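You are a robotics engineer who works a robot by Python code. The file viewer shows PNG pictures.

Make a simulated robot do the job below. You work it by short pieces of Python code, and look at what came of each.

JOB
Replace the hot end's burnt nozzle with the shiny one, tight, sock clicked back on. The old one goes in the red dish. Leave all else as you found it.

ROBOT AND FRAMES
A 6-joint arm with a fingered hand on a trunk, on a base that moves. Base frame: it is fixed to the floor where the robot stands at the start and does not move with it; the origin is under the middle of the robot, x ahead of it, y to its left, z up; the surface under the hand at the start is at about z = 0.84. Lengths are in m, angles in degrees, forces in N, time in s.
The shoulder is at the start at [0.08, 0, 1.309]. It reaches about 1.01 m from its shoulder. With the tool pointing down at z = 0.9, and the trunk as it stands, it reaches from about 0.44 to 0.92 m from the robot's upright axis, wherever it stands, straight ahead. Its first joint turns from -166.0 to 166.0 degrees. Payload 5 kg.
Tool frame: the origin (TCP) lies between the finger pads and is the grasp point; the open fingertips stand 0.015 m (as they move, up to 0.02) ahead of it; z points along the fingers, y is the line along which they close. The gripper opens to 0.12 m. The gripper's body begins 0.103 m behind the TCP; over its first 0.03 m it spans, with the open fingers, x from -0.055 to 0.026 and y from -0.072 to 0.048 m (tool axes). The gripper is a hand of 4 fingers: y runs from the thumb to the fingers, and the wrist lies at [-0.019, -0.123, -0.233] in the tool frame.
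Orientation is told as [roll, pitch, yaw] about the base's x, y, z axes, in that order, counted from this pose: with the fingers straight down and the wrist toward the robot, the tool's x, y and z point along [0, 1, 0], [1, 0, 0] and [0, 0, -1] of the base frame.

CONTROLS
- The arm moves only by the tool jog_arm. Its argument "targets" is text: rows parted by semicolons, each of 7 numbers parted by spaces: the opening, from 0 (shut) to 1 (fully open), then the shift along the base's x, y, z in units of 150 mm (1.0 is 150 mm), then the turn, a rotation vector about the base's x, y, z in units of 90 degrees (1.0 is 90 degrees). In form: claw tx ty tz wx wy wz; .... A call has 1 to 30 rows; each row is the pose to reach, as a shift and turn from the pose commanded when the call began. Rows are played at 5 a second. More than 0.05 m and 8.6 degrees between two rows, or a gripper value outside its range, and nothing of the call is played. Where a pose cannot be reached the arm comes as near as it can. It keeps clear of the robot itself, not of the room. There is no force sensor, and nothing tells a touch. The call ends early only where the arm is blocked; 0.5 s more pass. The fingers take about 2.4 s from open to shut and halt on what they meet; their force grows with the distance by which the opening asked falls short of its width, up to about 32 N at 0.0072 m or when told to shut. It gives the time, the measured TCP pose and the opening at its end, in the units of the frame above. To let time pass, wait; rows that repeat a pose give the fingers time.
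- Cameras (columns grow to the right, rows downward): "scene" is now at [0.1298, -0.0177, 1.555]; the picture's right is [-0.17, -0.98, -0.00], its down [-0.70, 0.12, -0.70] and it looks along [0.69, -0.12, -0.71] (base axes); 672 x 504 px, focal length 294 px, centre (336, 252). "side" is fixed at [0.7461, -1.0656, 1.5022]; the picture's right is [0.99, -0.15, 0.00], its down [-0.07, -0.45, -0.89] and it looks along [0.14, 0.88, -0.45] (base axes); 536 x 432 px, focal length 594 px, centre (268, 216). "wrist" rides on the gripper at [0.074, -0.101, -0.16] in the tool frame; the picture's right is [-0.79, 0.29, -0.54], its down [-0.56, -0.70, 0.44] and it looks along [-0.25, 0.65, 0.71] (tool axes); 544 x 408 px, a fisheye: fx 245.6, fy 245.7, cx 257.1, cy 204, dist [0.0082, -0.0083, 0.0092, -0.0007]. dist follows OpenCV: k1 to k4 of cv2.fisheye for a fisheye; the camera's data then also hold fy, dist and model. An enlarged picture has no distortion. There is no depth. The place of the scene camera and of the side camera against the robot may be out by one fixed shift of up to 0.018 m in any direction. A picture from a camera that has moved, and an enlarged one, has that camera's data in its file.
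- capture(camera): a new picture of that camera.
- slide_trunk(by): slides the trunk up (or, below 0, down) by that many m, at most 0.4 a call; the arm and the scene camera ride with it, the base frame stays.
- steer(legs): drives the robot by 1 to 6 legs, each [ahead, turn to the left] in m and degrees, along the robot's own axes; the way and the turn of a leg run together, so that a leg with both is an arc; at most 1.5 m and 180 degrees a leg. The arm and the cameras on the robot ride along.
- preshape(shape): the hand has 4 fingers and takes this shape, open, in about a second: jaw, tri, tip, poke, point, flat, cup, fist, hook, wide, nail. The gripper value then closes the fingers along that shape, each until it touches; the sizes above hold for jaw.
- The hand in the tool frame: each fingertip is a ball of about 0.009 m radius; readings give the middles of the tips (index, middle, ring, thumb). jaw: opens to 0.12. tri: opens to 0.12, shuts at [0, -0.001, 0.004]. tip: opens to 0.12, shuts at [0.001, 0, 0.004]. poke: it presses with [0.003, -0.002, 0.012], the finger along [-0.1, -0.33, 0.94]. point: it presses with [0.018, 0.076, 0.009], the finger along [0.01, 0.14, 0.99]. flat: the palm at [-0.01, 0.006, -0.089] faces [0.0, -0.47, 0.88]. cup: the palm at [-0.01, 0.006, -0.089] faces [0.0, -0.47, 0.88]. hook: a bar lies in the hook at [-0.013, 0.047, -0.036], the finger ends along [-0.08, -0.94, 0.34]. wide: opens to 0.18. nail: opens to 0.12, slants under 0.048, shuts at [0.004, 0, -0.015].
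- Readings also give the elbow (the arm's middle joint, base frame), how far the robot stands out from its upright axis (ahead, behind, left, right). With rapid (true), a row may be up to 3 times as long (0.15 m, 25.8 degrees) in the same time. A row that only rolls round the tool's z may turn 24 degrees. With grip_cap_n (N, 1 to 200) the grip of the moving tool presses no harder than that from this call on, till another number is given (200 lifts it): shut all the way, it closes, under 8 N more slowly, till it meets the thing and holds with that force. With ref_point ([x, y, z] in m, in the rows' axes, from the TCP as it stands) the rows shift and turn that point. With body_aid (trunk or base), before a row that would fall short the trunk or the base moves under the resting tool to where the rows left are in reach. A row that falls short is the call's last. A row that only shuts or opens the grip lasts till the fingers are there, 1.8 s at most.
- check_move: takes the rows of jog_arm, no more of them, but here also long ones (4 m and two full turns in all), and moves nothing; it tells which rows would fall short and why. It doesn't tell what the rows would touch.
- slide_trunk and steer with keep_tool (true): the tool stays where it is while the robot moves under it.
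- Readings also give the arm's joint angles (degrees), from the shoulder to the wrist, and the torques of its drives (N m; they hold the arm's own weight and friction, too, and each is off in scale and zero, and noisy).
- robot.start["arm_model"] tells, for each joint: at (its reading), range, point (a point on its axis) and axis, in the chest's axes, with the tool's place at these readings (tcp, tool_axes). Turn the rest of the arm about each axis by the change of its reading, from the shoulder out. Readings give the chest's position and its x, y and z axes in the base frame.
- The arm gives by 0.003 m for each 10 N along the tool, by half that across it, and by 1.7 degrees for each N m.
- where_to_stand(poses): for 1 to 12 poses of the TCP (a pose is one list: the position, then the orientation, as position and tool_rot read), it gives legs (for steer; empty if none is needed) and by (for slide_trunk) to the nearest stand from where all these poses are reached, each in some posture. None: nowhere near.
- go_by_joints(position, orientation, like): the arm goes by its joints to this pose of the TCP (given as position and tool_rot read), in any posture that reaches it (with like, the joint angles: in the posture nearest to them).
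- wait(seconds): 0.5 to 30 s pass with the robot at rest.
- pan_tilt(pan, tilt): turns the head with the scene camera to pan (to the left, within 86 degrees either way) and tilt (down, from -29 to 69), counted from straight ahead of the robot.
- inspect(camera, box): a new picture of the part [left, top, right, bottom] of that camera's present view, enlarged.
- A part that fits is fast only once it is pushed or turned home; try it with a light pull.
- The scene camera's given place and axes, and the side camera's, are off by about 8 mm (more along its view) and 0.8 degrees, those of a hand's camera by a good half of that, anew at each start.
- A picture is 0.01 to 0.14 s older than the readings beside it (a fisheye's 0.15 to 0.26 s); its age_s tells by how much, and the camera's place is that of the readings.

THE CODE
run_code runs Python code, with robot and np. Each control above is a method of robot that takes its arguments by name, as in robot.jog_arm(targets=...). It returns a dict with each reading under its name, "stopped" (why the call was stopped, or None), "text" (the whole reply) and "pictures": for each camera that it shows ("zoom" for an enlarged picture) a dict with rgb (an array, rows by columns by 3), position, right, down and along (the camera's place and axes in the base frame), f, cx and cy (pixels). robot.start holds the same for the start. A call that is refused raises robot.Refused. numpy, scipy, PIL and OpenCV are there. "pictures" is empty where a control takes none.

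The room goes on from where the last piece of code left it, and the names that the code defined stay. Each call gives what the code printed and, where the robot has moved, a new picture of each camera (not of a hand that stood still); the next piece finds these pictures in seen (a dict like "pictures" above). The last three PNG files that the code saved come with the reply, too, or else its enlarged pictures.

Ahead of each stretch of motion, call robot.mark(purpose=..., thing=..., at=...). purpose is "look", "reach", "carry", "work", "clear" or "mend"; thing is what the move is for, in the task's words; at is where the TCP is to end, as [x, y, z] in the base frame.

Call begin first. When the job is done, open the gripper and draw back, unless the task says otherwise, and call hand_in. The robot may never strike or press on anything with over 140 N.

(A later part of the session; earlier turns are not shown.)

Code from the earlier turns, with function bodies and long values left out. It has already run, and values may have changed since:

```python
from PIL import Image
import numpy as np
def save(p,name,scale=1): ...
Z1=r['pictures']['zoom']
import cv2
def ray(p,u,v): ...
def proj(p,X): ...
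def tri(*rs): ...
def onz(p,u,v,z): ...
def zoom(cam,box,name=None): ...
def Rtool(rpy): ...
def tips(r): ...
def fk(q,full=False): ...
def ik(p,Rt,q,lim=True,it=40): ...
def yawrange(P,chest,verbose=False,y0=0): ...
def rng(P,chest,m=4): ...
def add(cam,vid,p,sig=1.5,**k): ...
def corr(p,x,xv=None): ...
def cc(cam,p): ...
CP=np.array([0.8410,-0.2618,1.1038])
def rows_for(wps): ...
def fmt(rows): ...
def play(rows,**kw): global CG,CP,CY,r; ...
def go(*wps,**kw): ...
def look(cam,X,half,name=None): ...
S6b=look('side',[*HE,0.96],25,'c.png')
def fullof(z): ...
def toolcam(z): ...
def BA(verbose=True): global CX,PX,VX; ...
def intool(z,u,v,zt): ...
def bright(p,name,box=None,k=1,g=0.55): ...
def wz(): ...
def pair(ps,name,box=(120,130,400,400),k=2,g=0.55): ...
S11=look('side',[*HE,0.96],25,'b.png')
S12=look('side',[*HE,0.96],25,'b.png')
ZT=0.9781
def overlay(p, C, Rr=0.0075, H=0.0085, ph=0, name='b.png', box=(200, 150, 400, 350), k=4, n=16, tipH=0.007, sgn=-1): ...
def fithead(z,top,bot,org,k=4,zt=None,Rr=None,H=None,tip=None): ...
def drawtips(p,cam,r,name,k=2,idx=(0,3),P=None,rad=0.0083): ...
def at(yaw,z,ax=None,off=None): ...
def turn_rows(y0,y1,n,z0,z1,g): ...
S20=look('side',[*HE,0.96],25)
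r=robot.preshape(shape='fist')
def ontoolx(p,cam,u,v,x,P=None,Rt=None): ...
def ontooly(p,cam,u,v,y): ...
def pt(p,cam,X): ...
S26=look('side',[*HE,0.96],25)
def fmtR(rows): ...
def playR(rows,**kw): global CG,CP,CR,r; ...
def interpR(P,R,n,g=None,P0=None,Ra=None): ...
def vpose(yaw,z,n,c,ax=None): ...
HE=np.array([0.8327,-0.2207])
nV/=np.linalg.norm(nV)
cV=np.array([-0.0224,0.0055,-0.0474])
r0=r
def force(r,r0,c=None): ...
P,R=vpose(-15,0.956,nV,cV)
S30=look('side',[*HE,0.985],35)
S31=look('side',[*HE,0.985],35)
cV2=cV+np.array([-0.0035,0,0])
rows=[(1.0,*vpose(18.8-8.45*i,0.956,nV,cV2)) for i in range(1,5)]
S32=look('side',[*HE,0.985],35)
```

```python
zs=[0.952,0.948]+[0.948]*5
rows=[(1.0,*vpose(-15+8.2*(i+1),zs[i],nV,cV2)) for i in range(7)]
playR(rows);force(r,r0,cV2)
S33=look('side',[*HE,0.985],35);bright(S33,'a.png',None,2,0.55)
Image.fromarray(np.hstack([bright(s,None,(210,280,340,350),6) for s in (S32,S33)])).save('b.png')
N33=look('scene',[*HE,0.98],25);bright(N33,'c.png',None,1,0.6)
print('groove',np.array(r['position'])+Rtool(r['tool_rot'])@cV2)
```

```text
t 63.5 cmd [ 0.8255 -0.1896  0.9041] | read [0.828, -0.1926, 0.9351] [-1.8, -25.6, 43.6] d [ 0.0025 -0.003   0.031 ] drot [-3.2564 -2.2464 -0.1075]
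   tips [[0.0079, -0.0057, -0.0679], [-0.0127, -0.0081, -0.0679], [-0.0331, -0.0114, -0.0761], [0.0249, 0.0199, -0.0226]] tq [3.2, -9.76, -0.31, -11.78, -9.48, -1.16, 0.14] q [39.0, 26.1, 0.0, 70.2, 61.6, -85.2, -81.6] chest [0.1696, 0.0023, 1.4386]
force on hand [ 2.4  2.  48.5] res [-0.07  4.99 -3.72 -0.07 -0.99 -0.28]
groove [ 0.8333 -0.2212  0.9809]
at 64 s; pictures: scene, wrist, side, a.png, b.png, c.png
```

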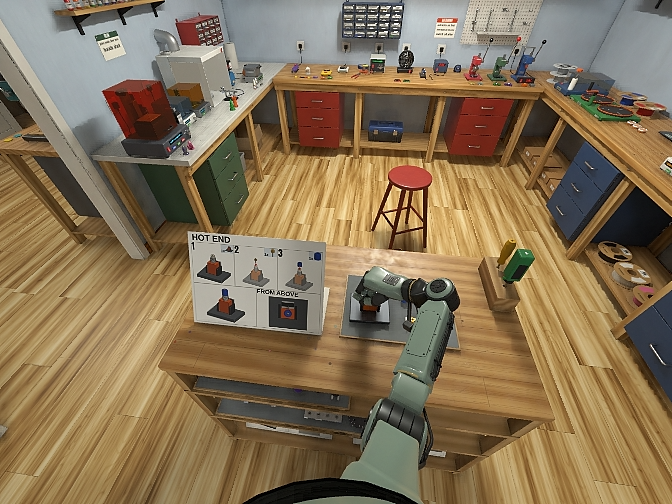

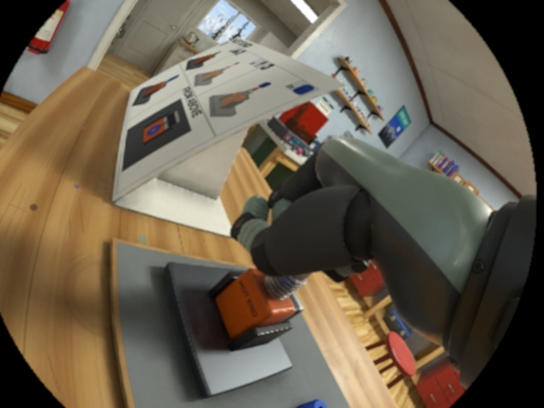

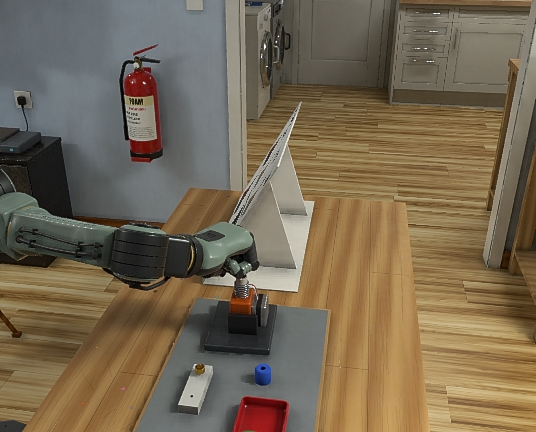

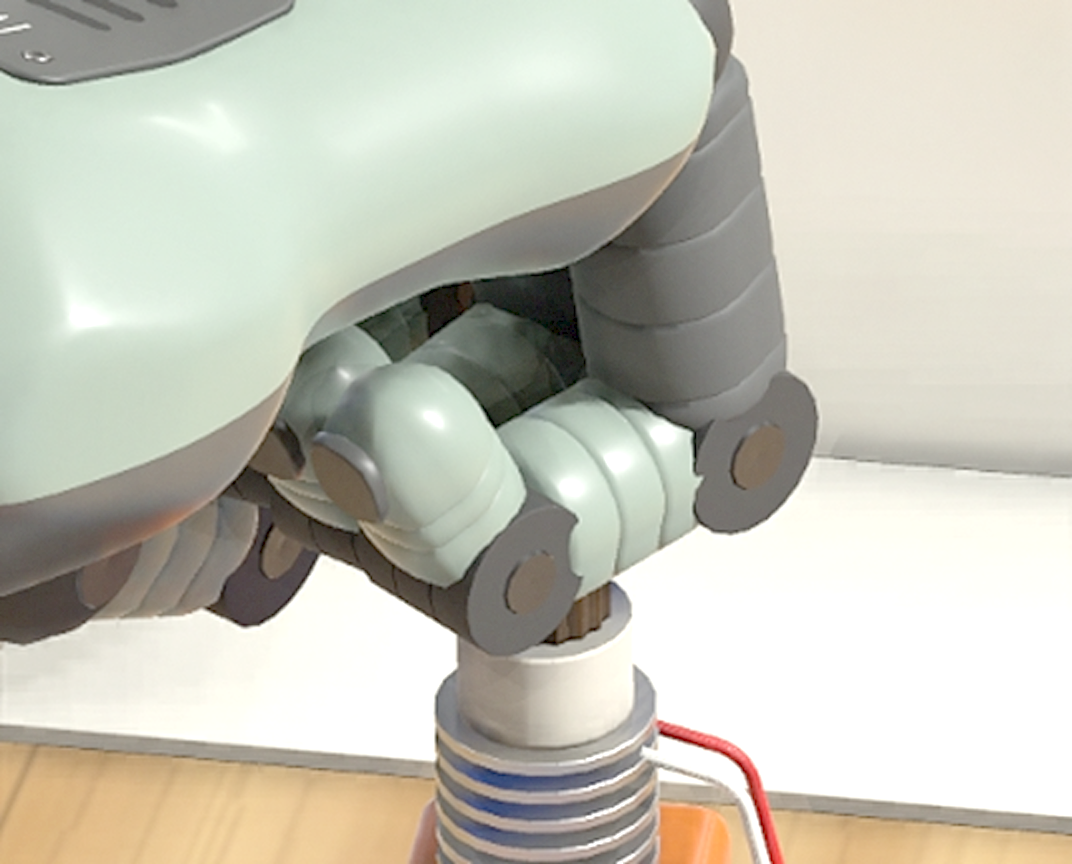

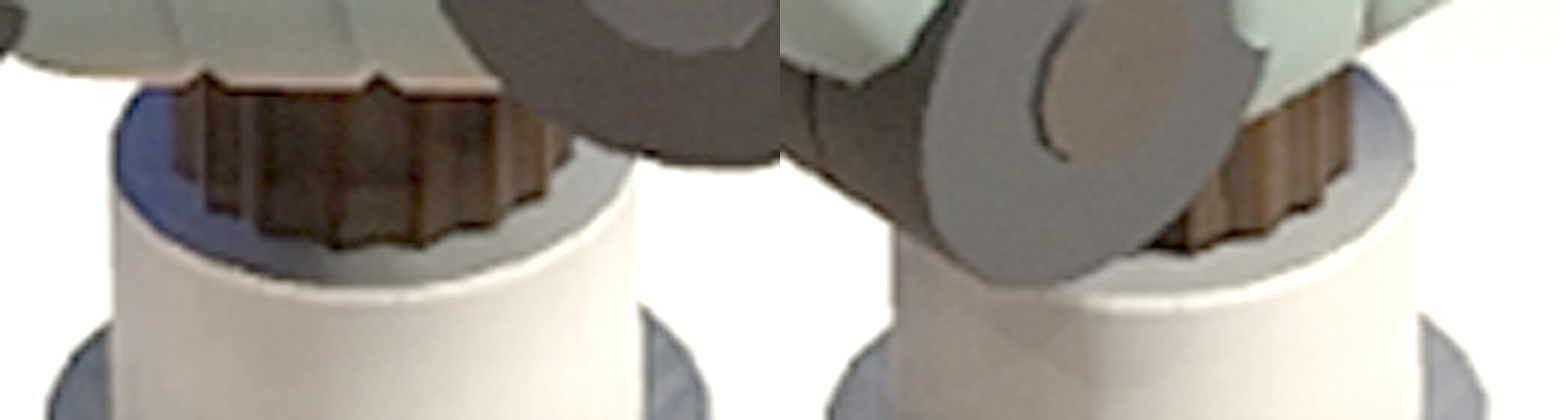

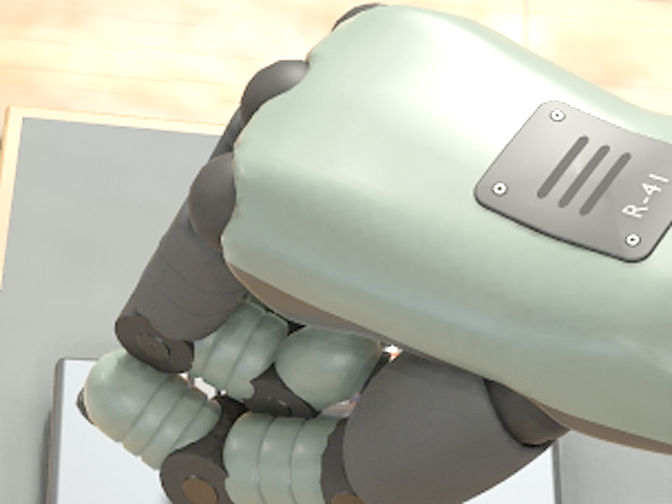

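```python
Zc=zoom('side',[195,255,295,360])
robot.mark(purpose='clear',thing='burnt nozzle',at=list(vpose(42.4,1.005,nV,cV2)[0]))
P,R=vpose(42.4,0.985,nV,cV2);rows=interpR(P,R,4);P2,R2=vpose(36,1.012,nV,cV2);rows+=interpR(P2,R2,2,P0=P,Ra=R)
playR(rows)
S34=look('side',[*HE,0.96],25)
Image.fromarray(np.hstack([bright(s,None,(190,100,360,270),4) for s in (S26,S34)])).save('b.png')
Image.fromarray(np.hstack([Z1['rgb'],Zc['rgb']])).save('a.png')
```

```text
t 65.4 cmd [ 0.8291 -0.1889  0.9681] | read [0.8315, -0.1875, 0.9697] [2.5, -26.0, 35.6] d [0.0024 0.0014 0.0016] drot [-0.1307  0.1008  0.1698]
   tips [[0.0079, -0.0057, -0.0679], [-0.0127, -0.0081, -0.0679], [-0.0325, -0.0123, -0.0738], [0.0249, 0.0199, -0.0226]] tq [1.08, 20.34, -0.29, 9.91, 1.77, 0.67, 0.21] q [38.8, 23.5, 0.0, 80.3, 60.6, -84.7, -69.1] chest [0.1763, -0.0002, 1.439]
at 65 s; pictures: scene, wrist, side, b.png, a.png
```

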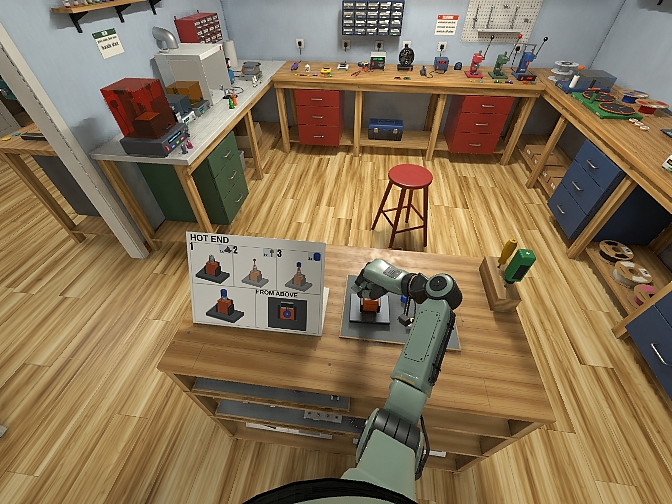

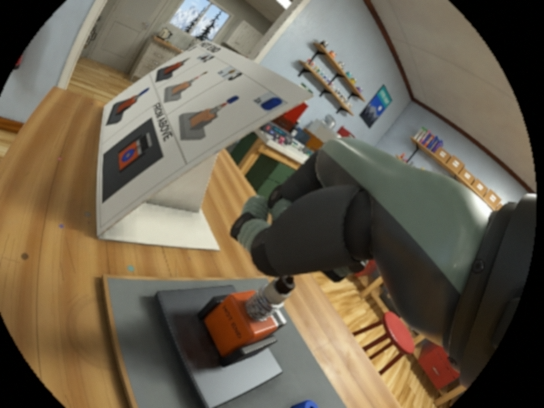

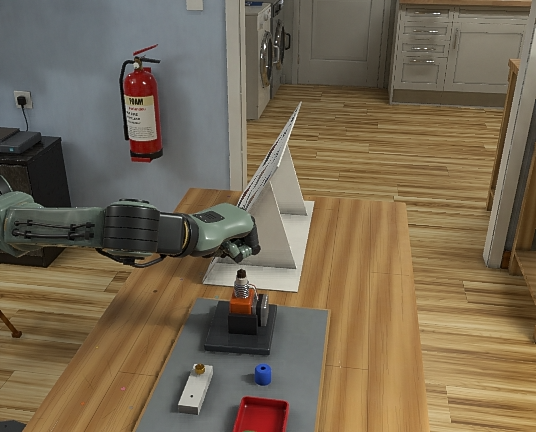

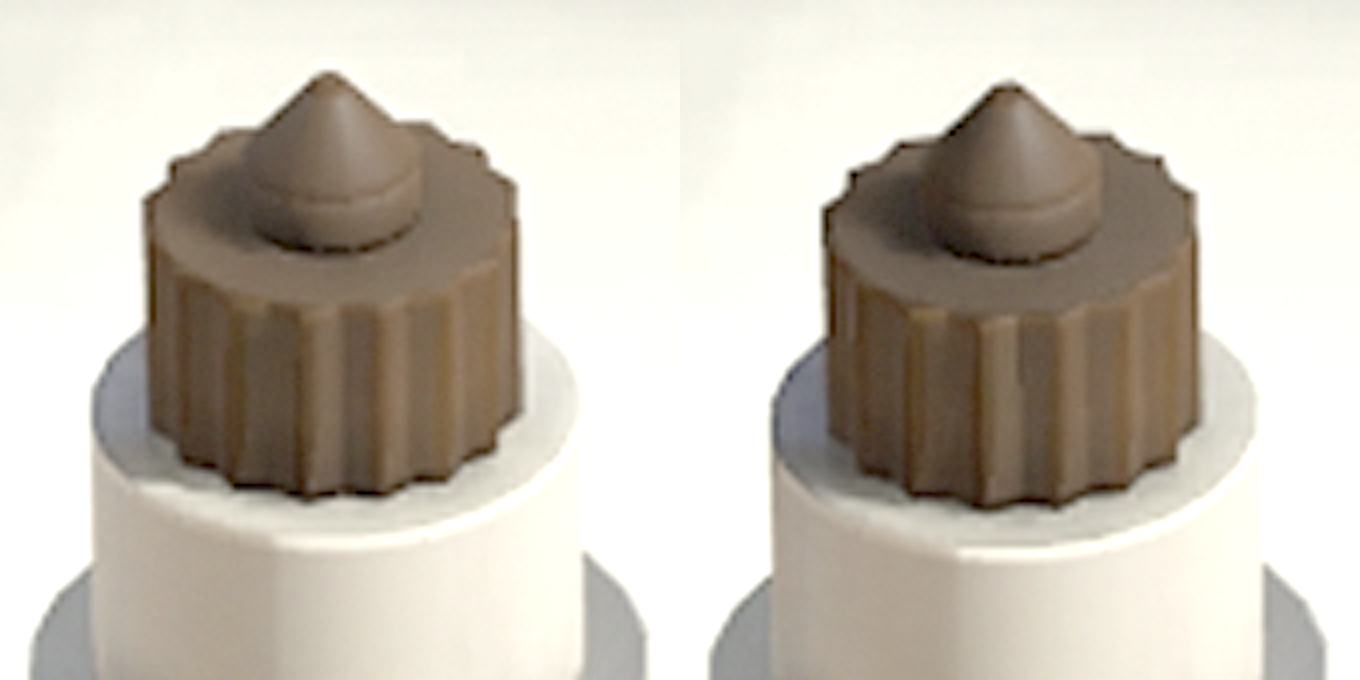

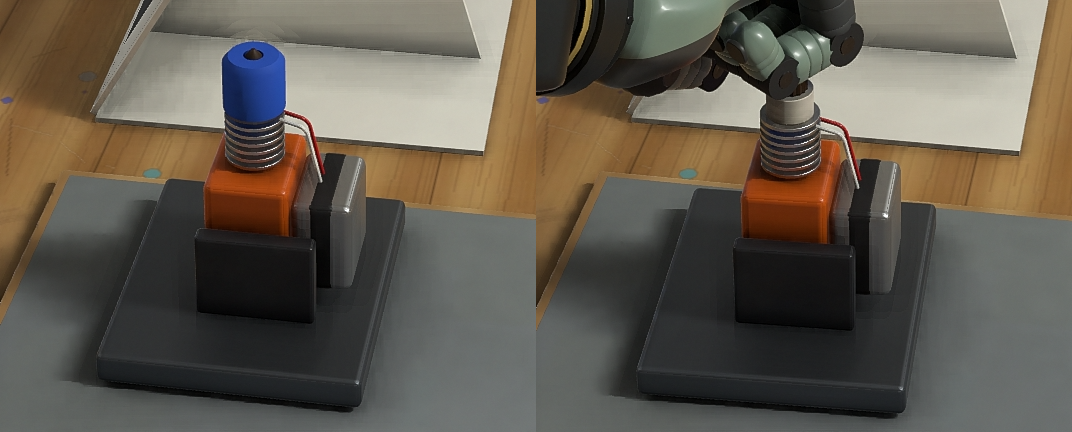

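```python
from scipy import ndimage as ndi
def canon(p,c=None,s=40.0,W=700,Hh=800):
    # resample a side picture round the nozzle, s px per mm, upright
    pc=cc('side',p);C=np.array([*(HE if c is None else c),0.966]);a=np.array([0.0,0,1.]);d=C-pc['position'];d/=np.linalg.norm(d)
    ex=np.cross(d,a);ex/=np.linalg.norm(ex);ey=np.cross(d,ex)
    u,v=np.meshgrid((np.arange(W)-W/2)/s/1000,(np.arange(Hh)-Hh/2)/s/1000)
    X=C+u[...,None]*ex+v[...,None]*ey-pc['position'];z=X@pc['along']
    mx=(p['cx']+p['f']*(X@pc['right'])/z).astype(np.float32);my=(p['cy']+p['f']*(X@pc['down'])/z).astype(np.float32)
    return cv2.remap(p['rgb'],mx,my,cv2.INTER_CUBIC).astype(np.float32).mean(2)
def cross_(y,i0,i1,lev=None):
    seg=y[i0:i1];lev=(seg[:3].mean()+seg[-3:].mean())/2 if lev is None else lev
    k=np.where(np.diff(np.sign(seg-lev))!=0)[0]
    if len(k)==0: return np.nan
    k=k[0];return i0+k+(lev-seg[k])/(seg[k+1]-seg[k])
def meas(p,c=None,show=None):
    g=ndi.gaussian_filter(canon(p,c,W=1100,Hh=1100),2)
    gx=np.abs(ndi.sobel(g,1)); 
    prof=gx[760:840].mean(0); L=60+np.argmax(prof[60:300]);Rr=800+np.argmax(prof[800:1040]);xc=(L+Rr)/2
    return g,xc,Rr-L
ims=[]
for n,p in dict(S6b=S6b,S12=S12,S26=S26,S30=S30,S31=S31,S32=S32,S33=S33,S34=S34).items():
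    g=canon(p,None,W=1100,Hh=1100); ims.append(g)
Image.fromarray(np.clip((np.vstack([np.hstack(ims[:4]),np.hstack(ims[4:])])/255)**0.55*300,0,255).astype(np.uint8)).resize((2000,1000)).save('a.png')
W34=zoom('wrist',[260,260,310,310]);bright(W34,'b.png',None,2)
```

```text
at 65 s; pictures: a.png, b.png
```

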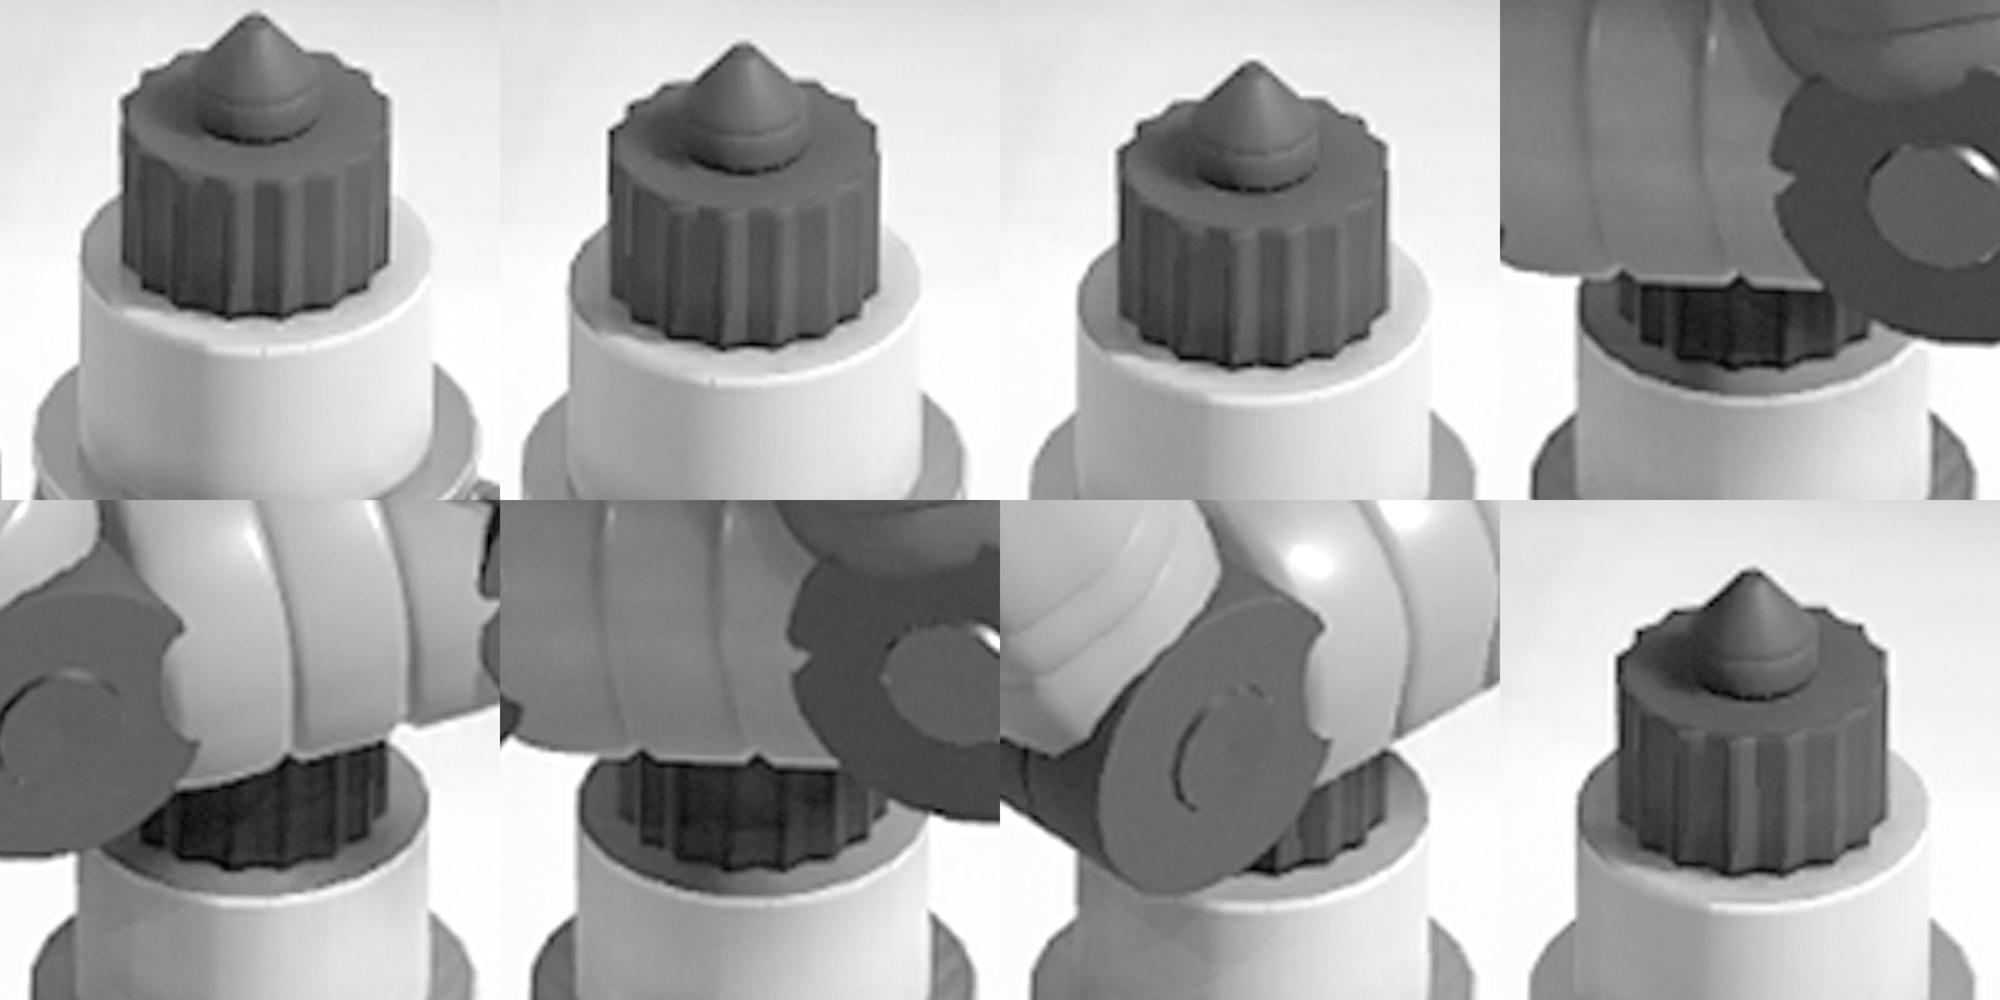

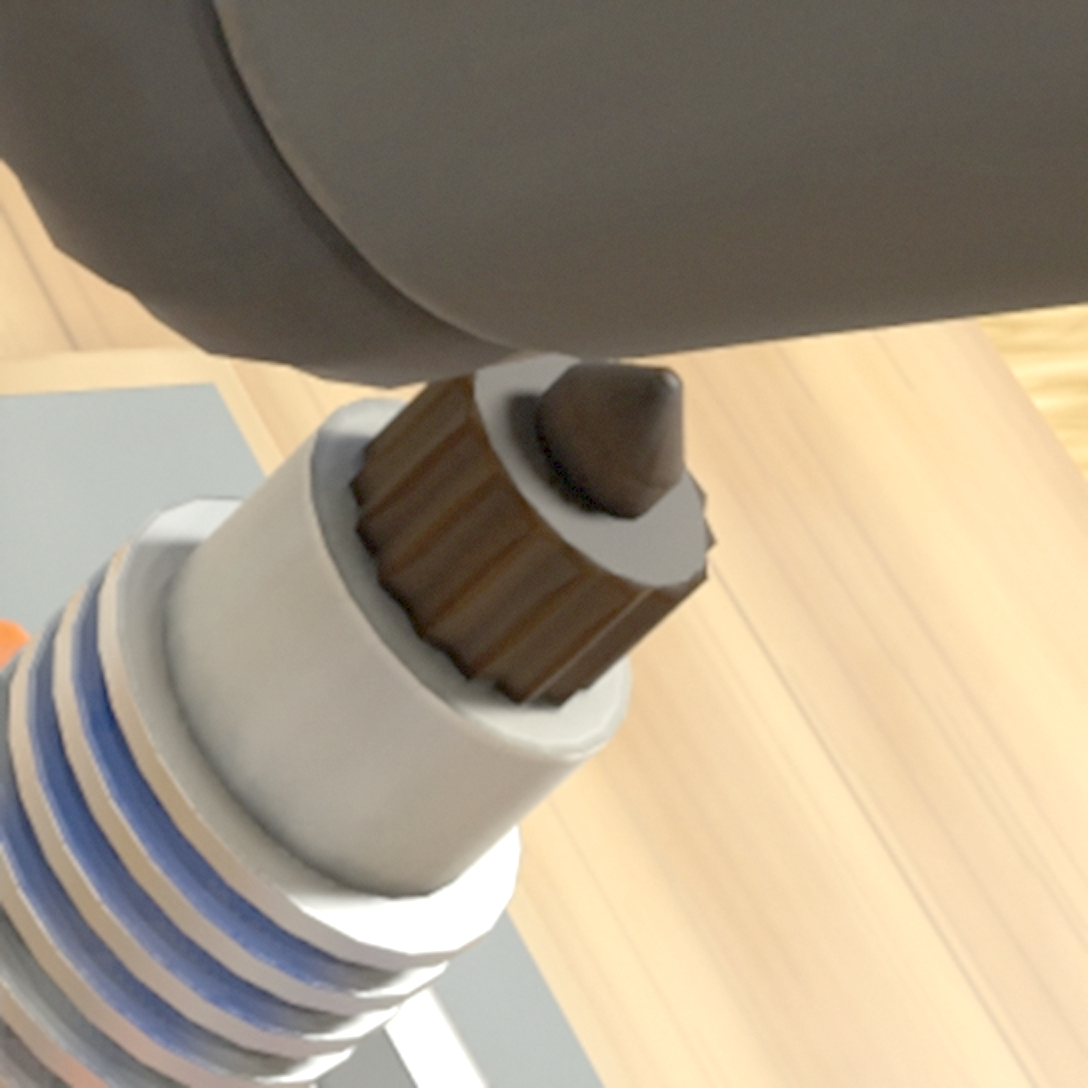

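```python
def reg(a,b,box,mask=None,rng=90):
    x0,y0,x1,y1=box
    f=lambda g:ndi.gaussian_gradient_magnitude(g,3).astype(np.float32)
    A_,B_=f(a),f(b);T=A_[y0:y1,x0:x1]
    Bp=cv2.copyMakeBorder(B_,rng,rng,rng,rng,cv2.BORDER_REPLICATE)[y0:y1+2*rng,x0:x1+2*rng]
    m=cv2.matchTemplate(Bp,T,cv2.TM_CCOEFF_NORMED);j,i=np.unravel_index(m.argmax(),m.shape)
    sx=(m[j,i-1]-m[j,i+1])/(2*(m[j,i-1]-2*m[j,i]+m[j,i+1]));sy=(m[j-1,i]-m[j+1,i])/(2*(m[j-1,i]-2*m[j,i]+m[j+1,i]))
    return np.array([i+sx-rng,j+sy-rng,m.max()])
def cn(p,c=None): return canon(p,c,W=1200,Hh=1700)
REF=cn(S26)
def compare(p,c=None,label=''):
    g=cn(p,c)
    fin=reg(REF,g,(90,1230,1100,1600),rng=130);cone=reg(REF,g,(480,410,730,560),rng=130);fl=reg(REF,g,(460,1060,760,1130),rng=130) 
    # flute phase from the lower edge of the head
    ox,oy=fin[0],cone[1]
    xs=np.arange(420,800);ys=np.arange(1030,1150)
    sub=ndi.map_coordinates(ndi.gaussian_filter(g,2),np.meshgrid(ys+oy,xs+ox,indexing='ij'),order=1)
    e=ndi.gaussian_filter1d(sub,2,axis=0,order=1).argmax(0).astype(float)
    th=np.arcsin((xs-603)/300.);M=np.c_[np.ones_like(th),th,np.cos(th),np.cos(16*th),np.sin(16*th)]
    k=np.linalg.lstsq(M,e,rcond=None)[0]
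    print(label,'fins',np.round(fin,1),'cone',np.round(cone,1),'rise mm %.3f'%((fin[1]-cone[1])/34.),'phase %.1f'%(np.degrees(np.arctan2(k[4],k[3]))/16),'amp %.1f'%np.hypot(k[3],k[4]))
for n,p in dict(S6b=S6b,S11=S11,S12=S12,S20=S20,S26=S26,S34=S34).items(): compare(p,None,n)
Image.fromarray(np.clip((REF/255)**0.55*300,0,255).astype(np.uint8)).resize((600,850)).save('a.png')
```

```text
S6b fins [   6.4 -111.7    0.9] cone [   5.  -106.3    1. ] rise mm -0.158 phase 10.1 amp 4.1
S11 fins [-19.6 -44.1   0.9] cone [-20.4 -41.4   1. ] rise mm -0.080 phase -7.7 amp 6.5
S12 fins [-19.8 -44.1   0.9] cone [-20.4 -41.4   1. ] rise mm -0.078 phase -9.6 amp 6.0
S20 fins [-47.2  -7.4   0.9] cone [-47.3  -5.7   1. ] rise mm -0.048 phase -7.0 amp 6.1
S26 fins [-0. -0.  1.] cone [-0.  0.  1.] rise mm -0.000 phase -8.2 amp 5.6
S34 fins [-1.8 17.6  0.9] cone [-1.7 15.5  1. ] rise mm 0.063 phase -9.0 amp 4.0
at 65 s; pictures: a.png
```

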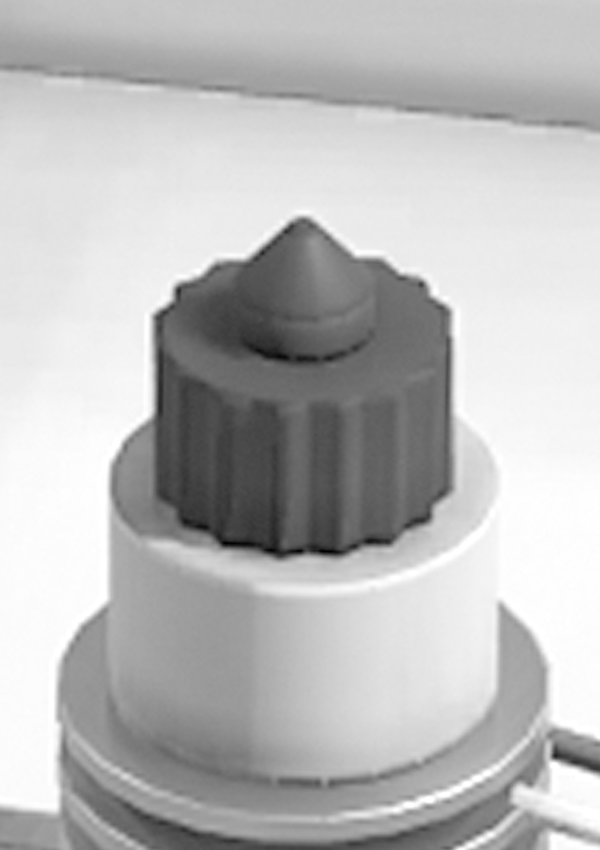

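```python
HE=np.array([0.8326,-0.2215])
def phase2(p,label='',c=None):
    g=cn(p,c);fin=reg(REF,g,(90,1230,1100,1600),rng=130)
    xs=np.arange(470,800);ys=np.arange(1040,1140)
    sub=ndi.map_coordinates(ndi.gaussian_filter(g,2),np.meshgrid(ys+fin[1],xs+fin[0],indexing='ij'),order=1)
    return np.clip((ndi.map_coordinates(g,np.meshgrid(np.arange(880,1230)+fin[1],np.arange(200,1000)+fin[0],indexing='ij'),order=1)/255)**0.5*300,0,255).astype(np.uint8)
def strips(ps,name):
    im=np.vstack([phase2(p) for p in ps]);im=np.dstack([im]*3)
    for x in range(0,800,50): im[::4,x]=(255,0,0)
    Image.fromarray(im).save(name)
robot.mark(purpose='work',thing='burnt nozzle',at=list(vpose(42,0.948,nV,cV2)[0]))
rows=[(1.0,*vpose(36-8.4*(i+1),1.012-0.004*(i+1),nV,cV2)) for i in range(6)]
rows+=[(1.0,*vpose(-14.4,z,nV,cV2)) for z in (0.98,0.97,0.958,0.948)]
playR(rows);force(r,r0,cV2)
S35=look('side',[*HE,0.985],35)
playR([(1.0,*vpose(-14.4+8.2*(i+1),0.948,nV,cV2)) for i in range(2)]);force(r,r0,cV2)
S36=look('side',[*HE,0.985],35)
strips([S26,S34,S35,S36],'a.png');bright(S36,'b.png',None,2,0.55)
```

```text
t 67.7 cmd [ 0.8547 -0.1985  0.9041] | read [0.8571, -0.2014, 0.9356] [0.2, -27.3, -14.3] d [ 0.0024 -0.0029  0.0315] drot [-2.3223 -0.5733 -0.3653]
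   tips [[0.0079, -0.0057, -0.0679], [-0.0119, -0.0068, -0.0696], [-0.0329, -0.0098, -0.0763], [0.0249, 0.0199, -0.0226]] tq [3.17, -14.65, -0.73, -15.63, -1.74, -8.28, 0.3] q [23.4, 6.7, 0.0, 97.3, 12.7, -41.0, -13.5] chest [0.1714, 0.0014, 1.4382]
force on hand [-0.3  4.1 49.7] res [-0.72  1.14  0.55 -0.16 -0.63 -0.07]
t 68.6 cmd [ 0.8473 -0.1931  0.9041] | read [0.8499, -0.1945, 0.9367] [-0.9, -26.5, 2.5] d [ 0.0026 -0.0014  0.0326] drot [-3.0815 -0.4472 -0.4386]
   tips [[0.0079, -0.0057, -0.0679], [-0.0126, -0.0078, -0.0686], [-0.0334, -0.0124, -0.0745], [0.0249, 0.0199, -0.0226]] tq [5.5, -13.51, -0.54, -15.88, -5.05, -5.74, 0.23] q [30.1, 9.5, 0.0, 94.4, 37.3, -51.1, -41.9] chest [0.1701, 0.0038, 1.4392]
force on hand [-0.6  4.9 50. ] res [ 1.22  1.61 -0.95  0.16 -0.63 -0.14]
at 69 s; pictures: scene, wrist, side, a.png, b.png
```

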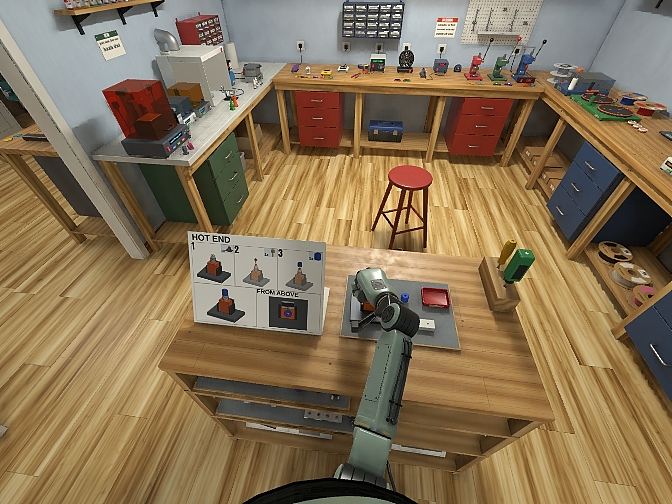

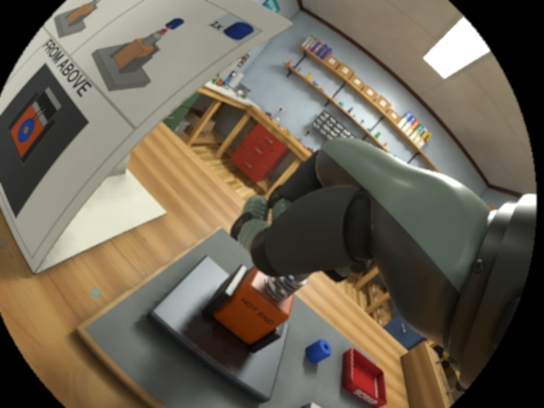

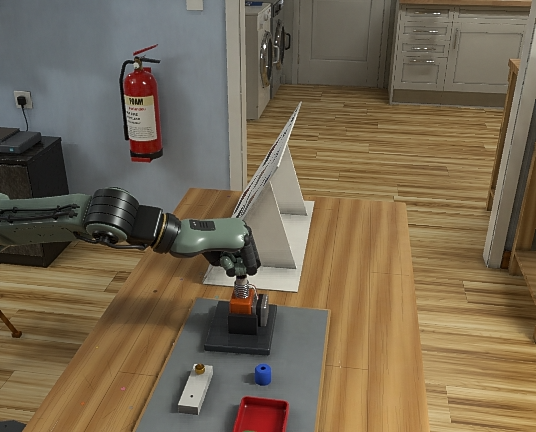

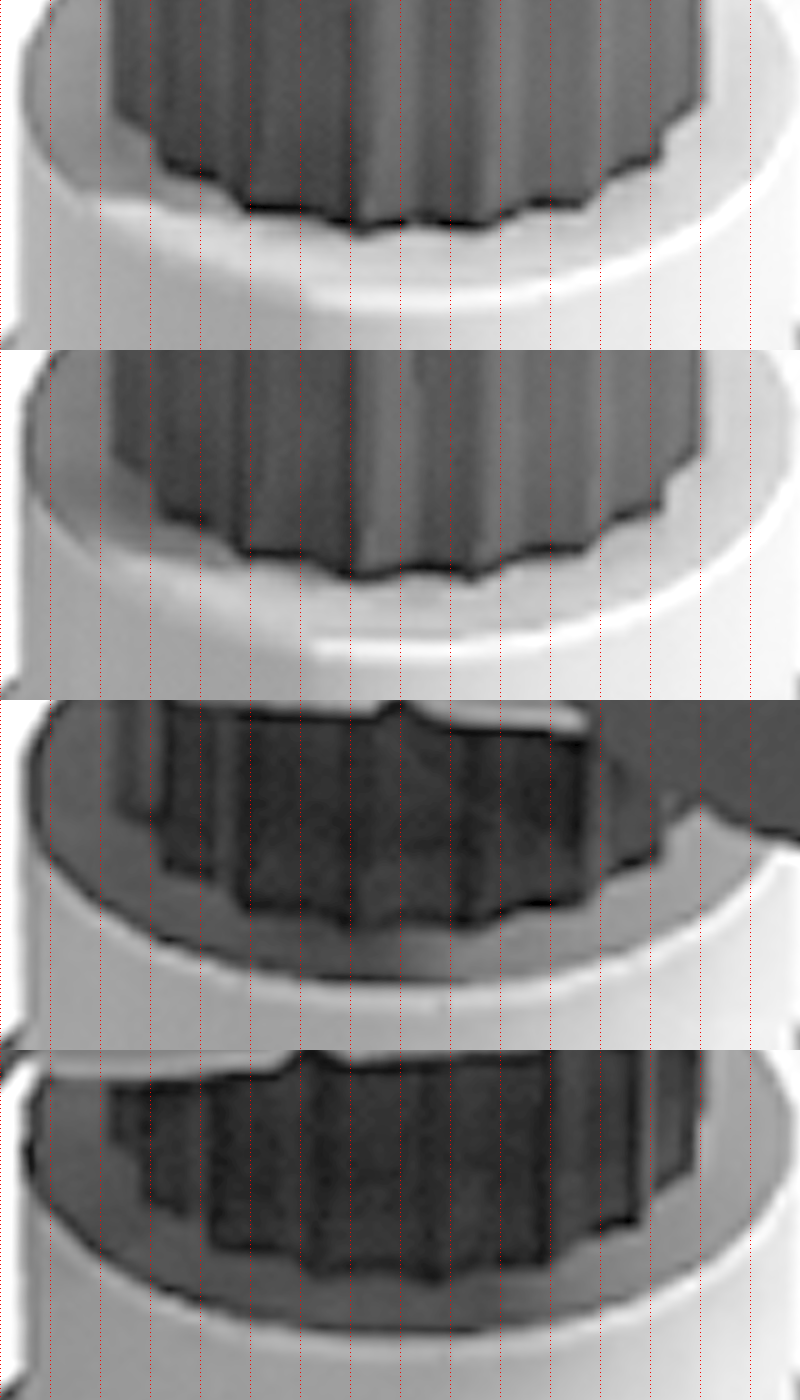

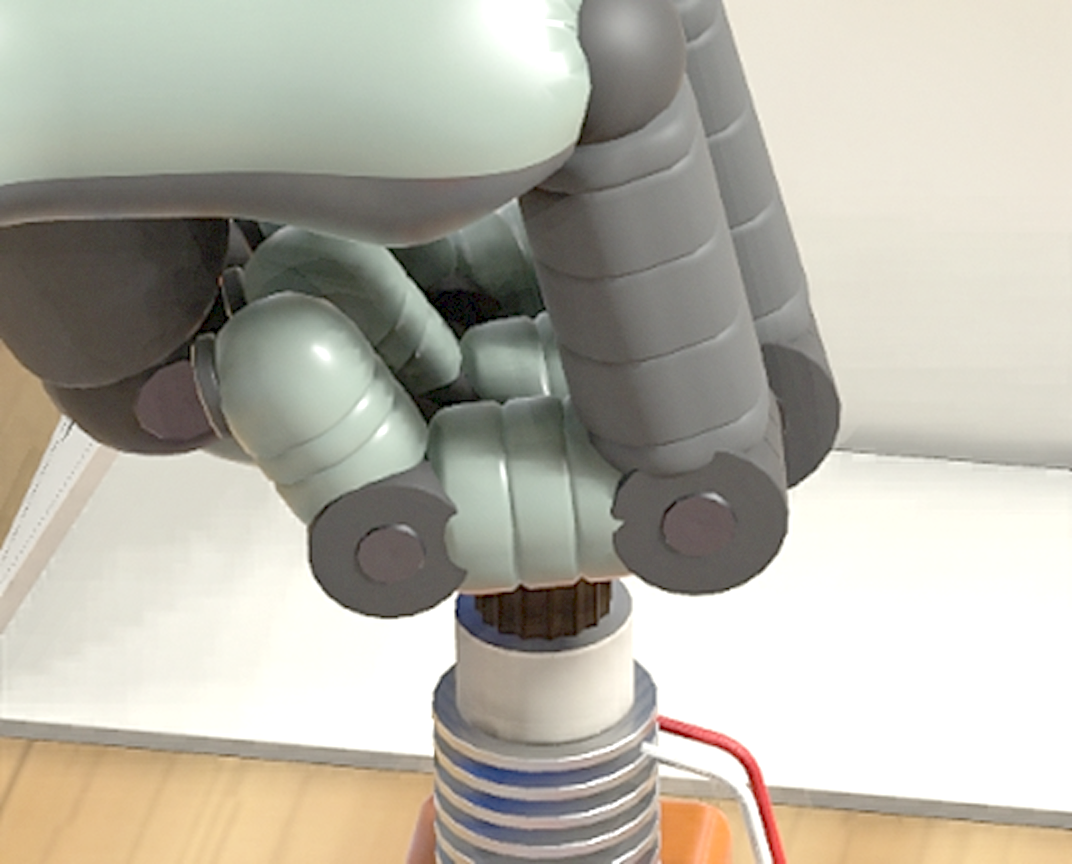

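```python
robot.mark(purpose='reach',thing='burnt nozzle',at=[*HE,0.974])
rows=[(1.0,*vpose(2,z,nV,cV2)) for z in (0.965,0.985,1.01)]
P=np.array([*HE,1.008]);R=Rtool([0,0,-70])
rows+=interpR(P,R,10,P0=rows[-1][1],Ra=rows[-1][2])
print(min((p+R_@np.array([0.0249,0.0199,-0.0226]))[2] for g,p,R_ in rows[3:]),min((p+R_@cV2)[2] for g,p,R_ in rows[3:]))
playR(rows);CY=-70.0
r=robot.preshape(shape='tip');print(r['fingertips'],r['time_s']);CG=1.0
S37=look('side',[*HE,0.96],25,'b.png');W37=look('wrist',[*HE,0.968],30);bright(W37,'a.png',None,2)
compare(S37,None,'S37')
```

```text
1.0004950085298965 1.0141961379305144
t 71.6 cmd [ 0.8326 -0.2215  1.008 ] | read [0.8334, -0.2209, 1.0092] [0.0, -0.1, -69.9] d [0.0008 0.0006 0.0012] drot [-0.0939 -0.0343  0.1   ]
   tips [[0.0079, -0.0057, -0.0679], [-0.012, -0.0087, -0.0676], [-0.0327, -0.0115, -0.0742], [0.0249, 0.0199, -0.0226]] tq [0.95, 22.89, -0.81, 10.5, -0.95, 0.89, 0.17] q [12.2, 27.0, 0.0, 95.2, -31.0, -98.7, 46.3] chest [0.1778, 0.0003, 1.4381]
[[0.001, 0.065, 0.0037], [-0.0107, -0.0042, -0.0567], [-0.0338, -0.0089, -0.0669], [0.0029, -0.0658, 0.0031]] 72.5
S37 fins [-4.  -0.3  1. ] cone [-3.5 -2.8  1. ] rise mm 0.073 phase 9.0 amp 4.3
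at 73 s; pictures: scene, wrist, side, b.png, a.png
```

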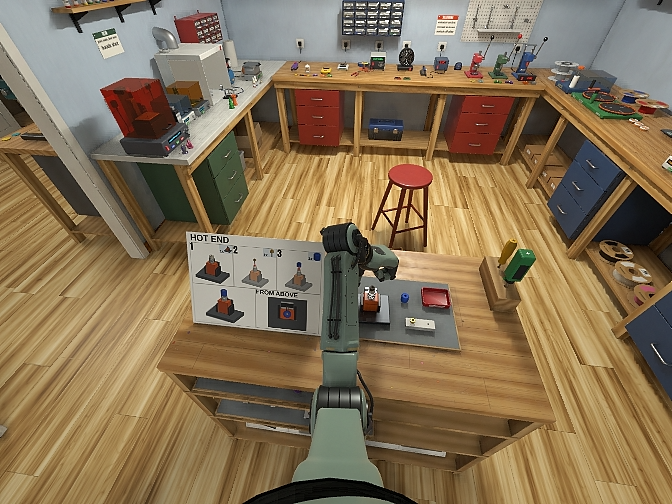

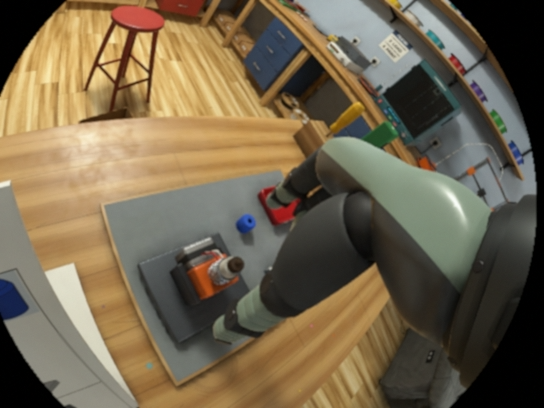

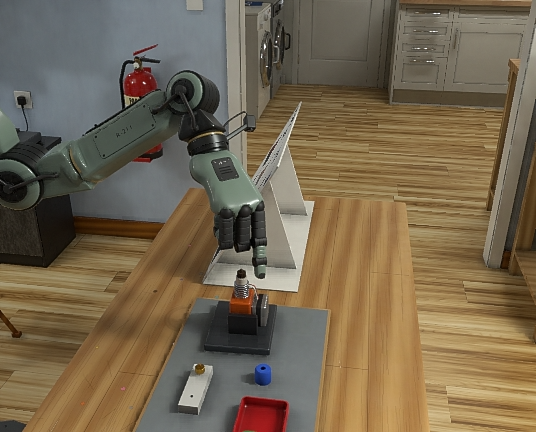

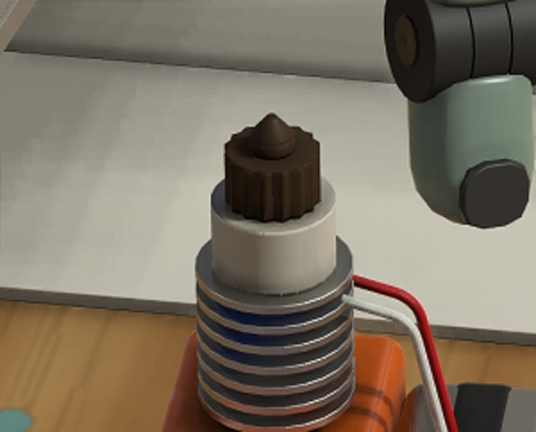

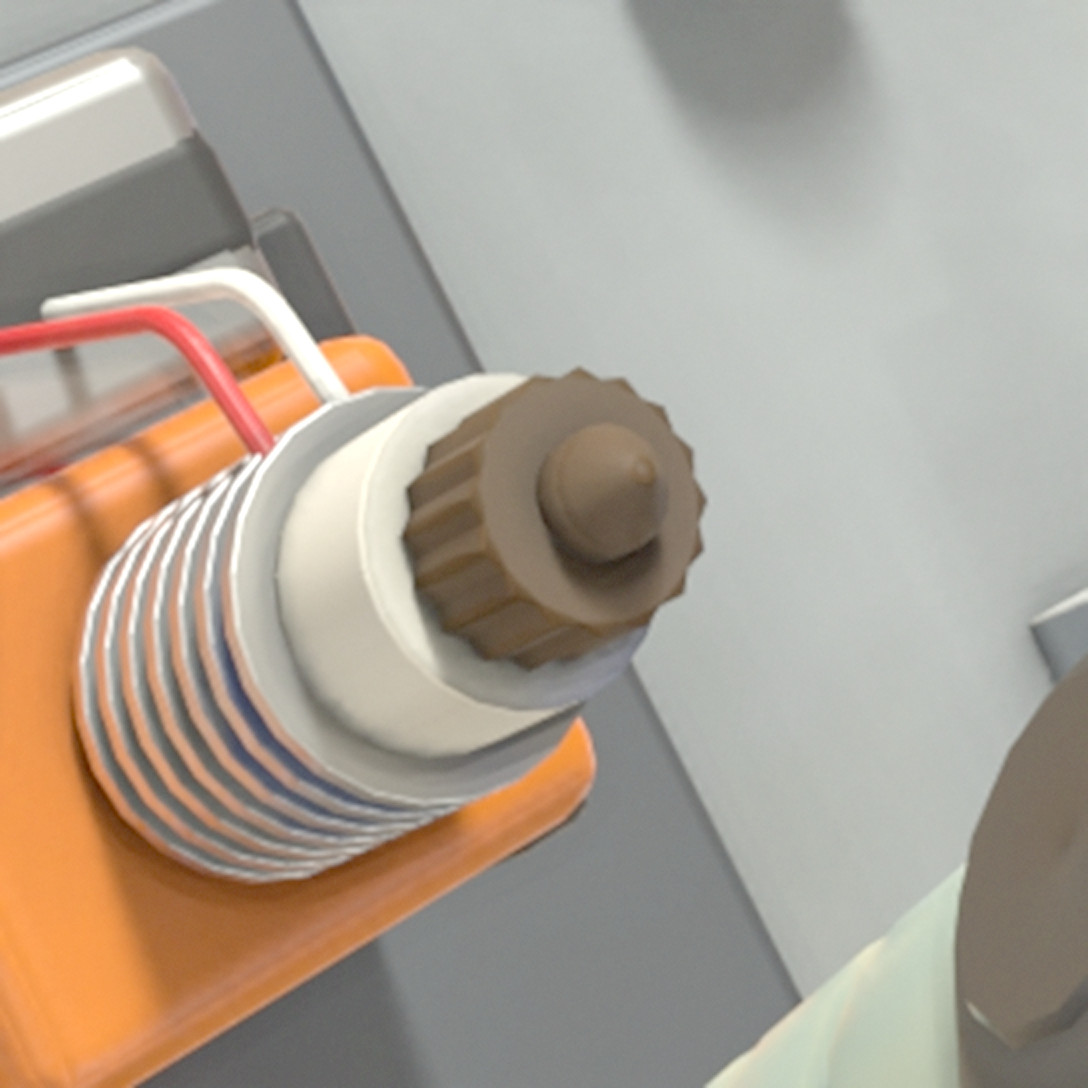

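```python
t=intool(W37,322,235.5,1.008-ZT);print('tool',t,CP+Rtool([0,0,CY])@t,'side',onz(cc('side',S37),273,113.5,ZT))
HE=np.array([0.8327,-0.2209]);OFF=np.array([0.0008,0,0])
def stroke(y0,y1,n,z0,z1,g):
    w=np.ones(n);w[0]=w[-1]=0.5;s=np.cumsum(w)/w.sum()
    return [(g,at(y0+(y1-y0)*k,z0+(z1-z0)*k),y0+(y1-y0)*k) for k in s]
go((at(-70,0.995),-70,0.45,4),(at(-70,0.9733),-70,0.21,4),(None,None,0.08,1),(None,None,0.08,1),grip_cap_n=10)
Wa=wz()
robot.mark(purpose='work',thing='burnt nozzle',at=list(at(90,0.9736)))
play(stroke(-70,-14,5,0.9733,0.9734,0.08))
Wb=wz();pair([Wa,Wb],'a.png',box=(100,60,400,400));S38=look('side',[*HE,0.96],25,'b.png');strips([S37,S38],'c.png')
```

```text
tool [ 0.0014 -0.0004  0.0299] [ 0.8338 -0.2207  0.9781] side [ 0.833  -0.2215  0.9781]
t 76.3 cmd [ 0.8319 -0.2212  0.9733] -70.0 0.08 | read [0.8326, -0.2218, 0.9733] [0.0, -0.1, -69.9] w 0.0161 d [ 0.0007 -0.0006  0.    ]
   tips [[0.0027, 0.0151, 0.0041], [-0.0105, -0.0047, -0.0651], [0.0013, -0.0142, 0.0022]] tq [0.75, 20.6, -0.47, 10.03, -0.79, 0.33, 0.03] q [12.3, 25.1, 0.0, 92.0, -30.7, -94.3, 49.0] chest [0.1777, 0.0002, 1.4381]
t 77.7 cmd [ 0.8325 -0.2217  0.9734] -14.0 0.08 | read [0.8327, -0.2219, 0.9737] [-0.2, -0.2, -14.0] w 0.0154 d [ 0.0002 -0.0002  0.0003]
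   tips [[0.0016, 0.0142, 0.0037], [-0.0111, -0.0037, -0.0688], [-0.0003, -0.0142, 0.0028]] tq [0.09, 21.41, -0.35, 10.59, 0.62, 1.37, 0.17] q [24.8, 21.2, 0.0, 98.2, 6.4, -82.6, -9.6] chest [0.1765, -0.0004, 1.4383]
at 78 s; pictures: scene, wrist, side, a.png, b.png, c.png
```

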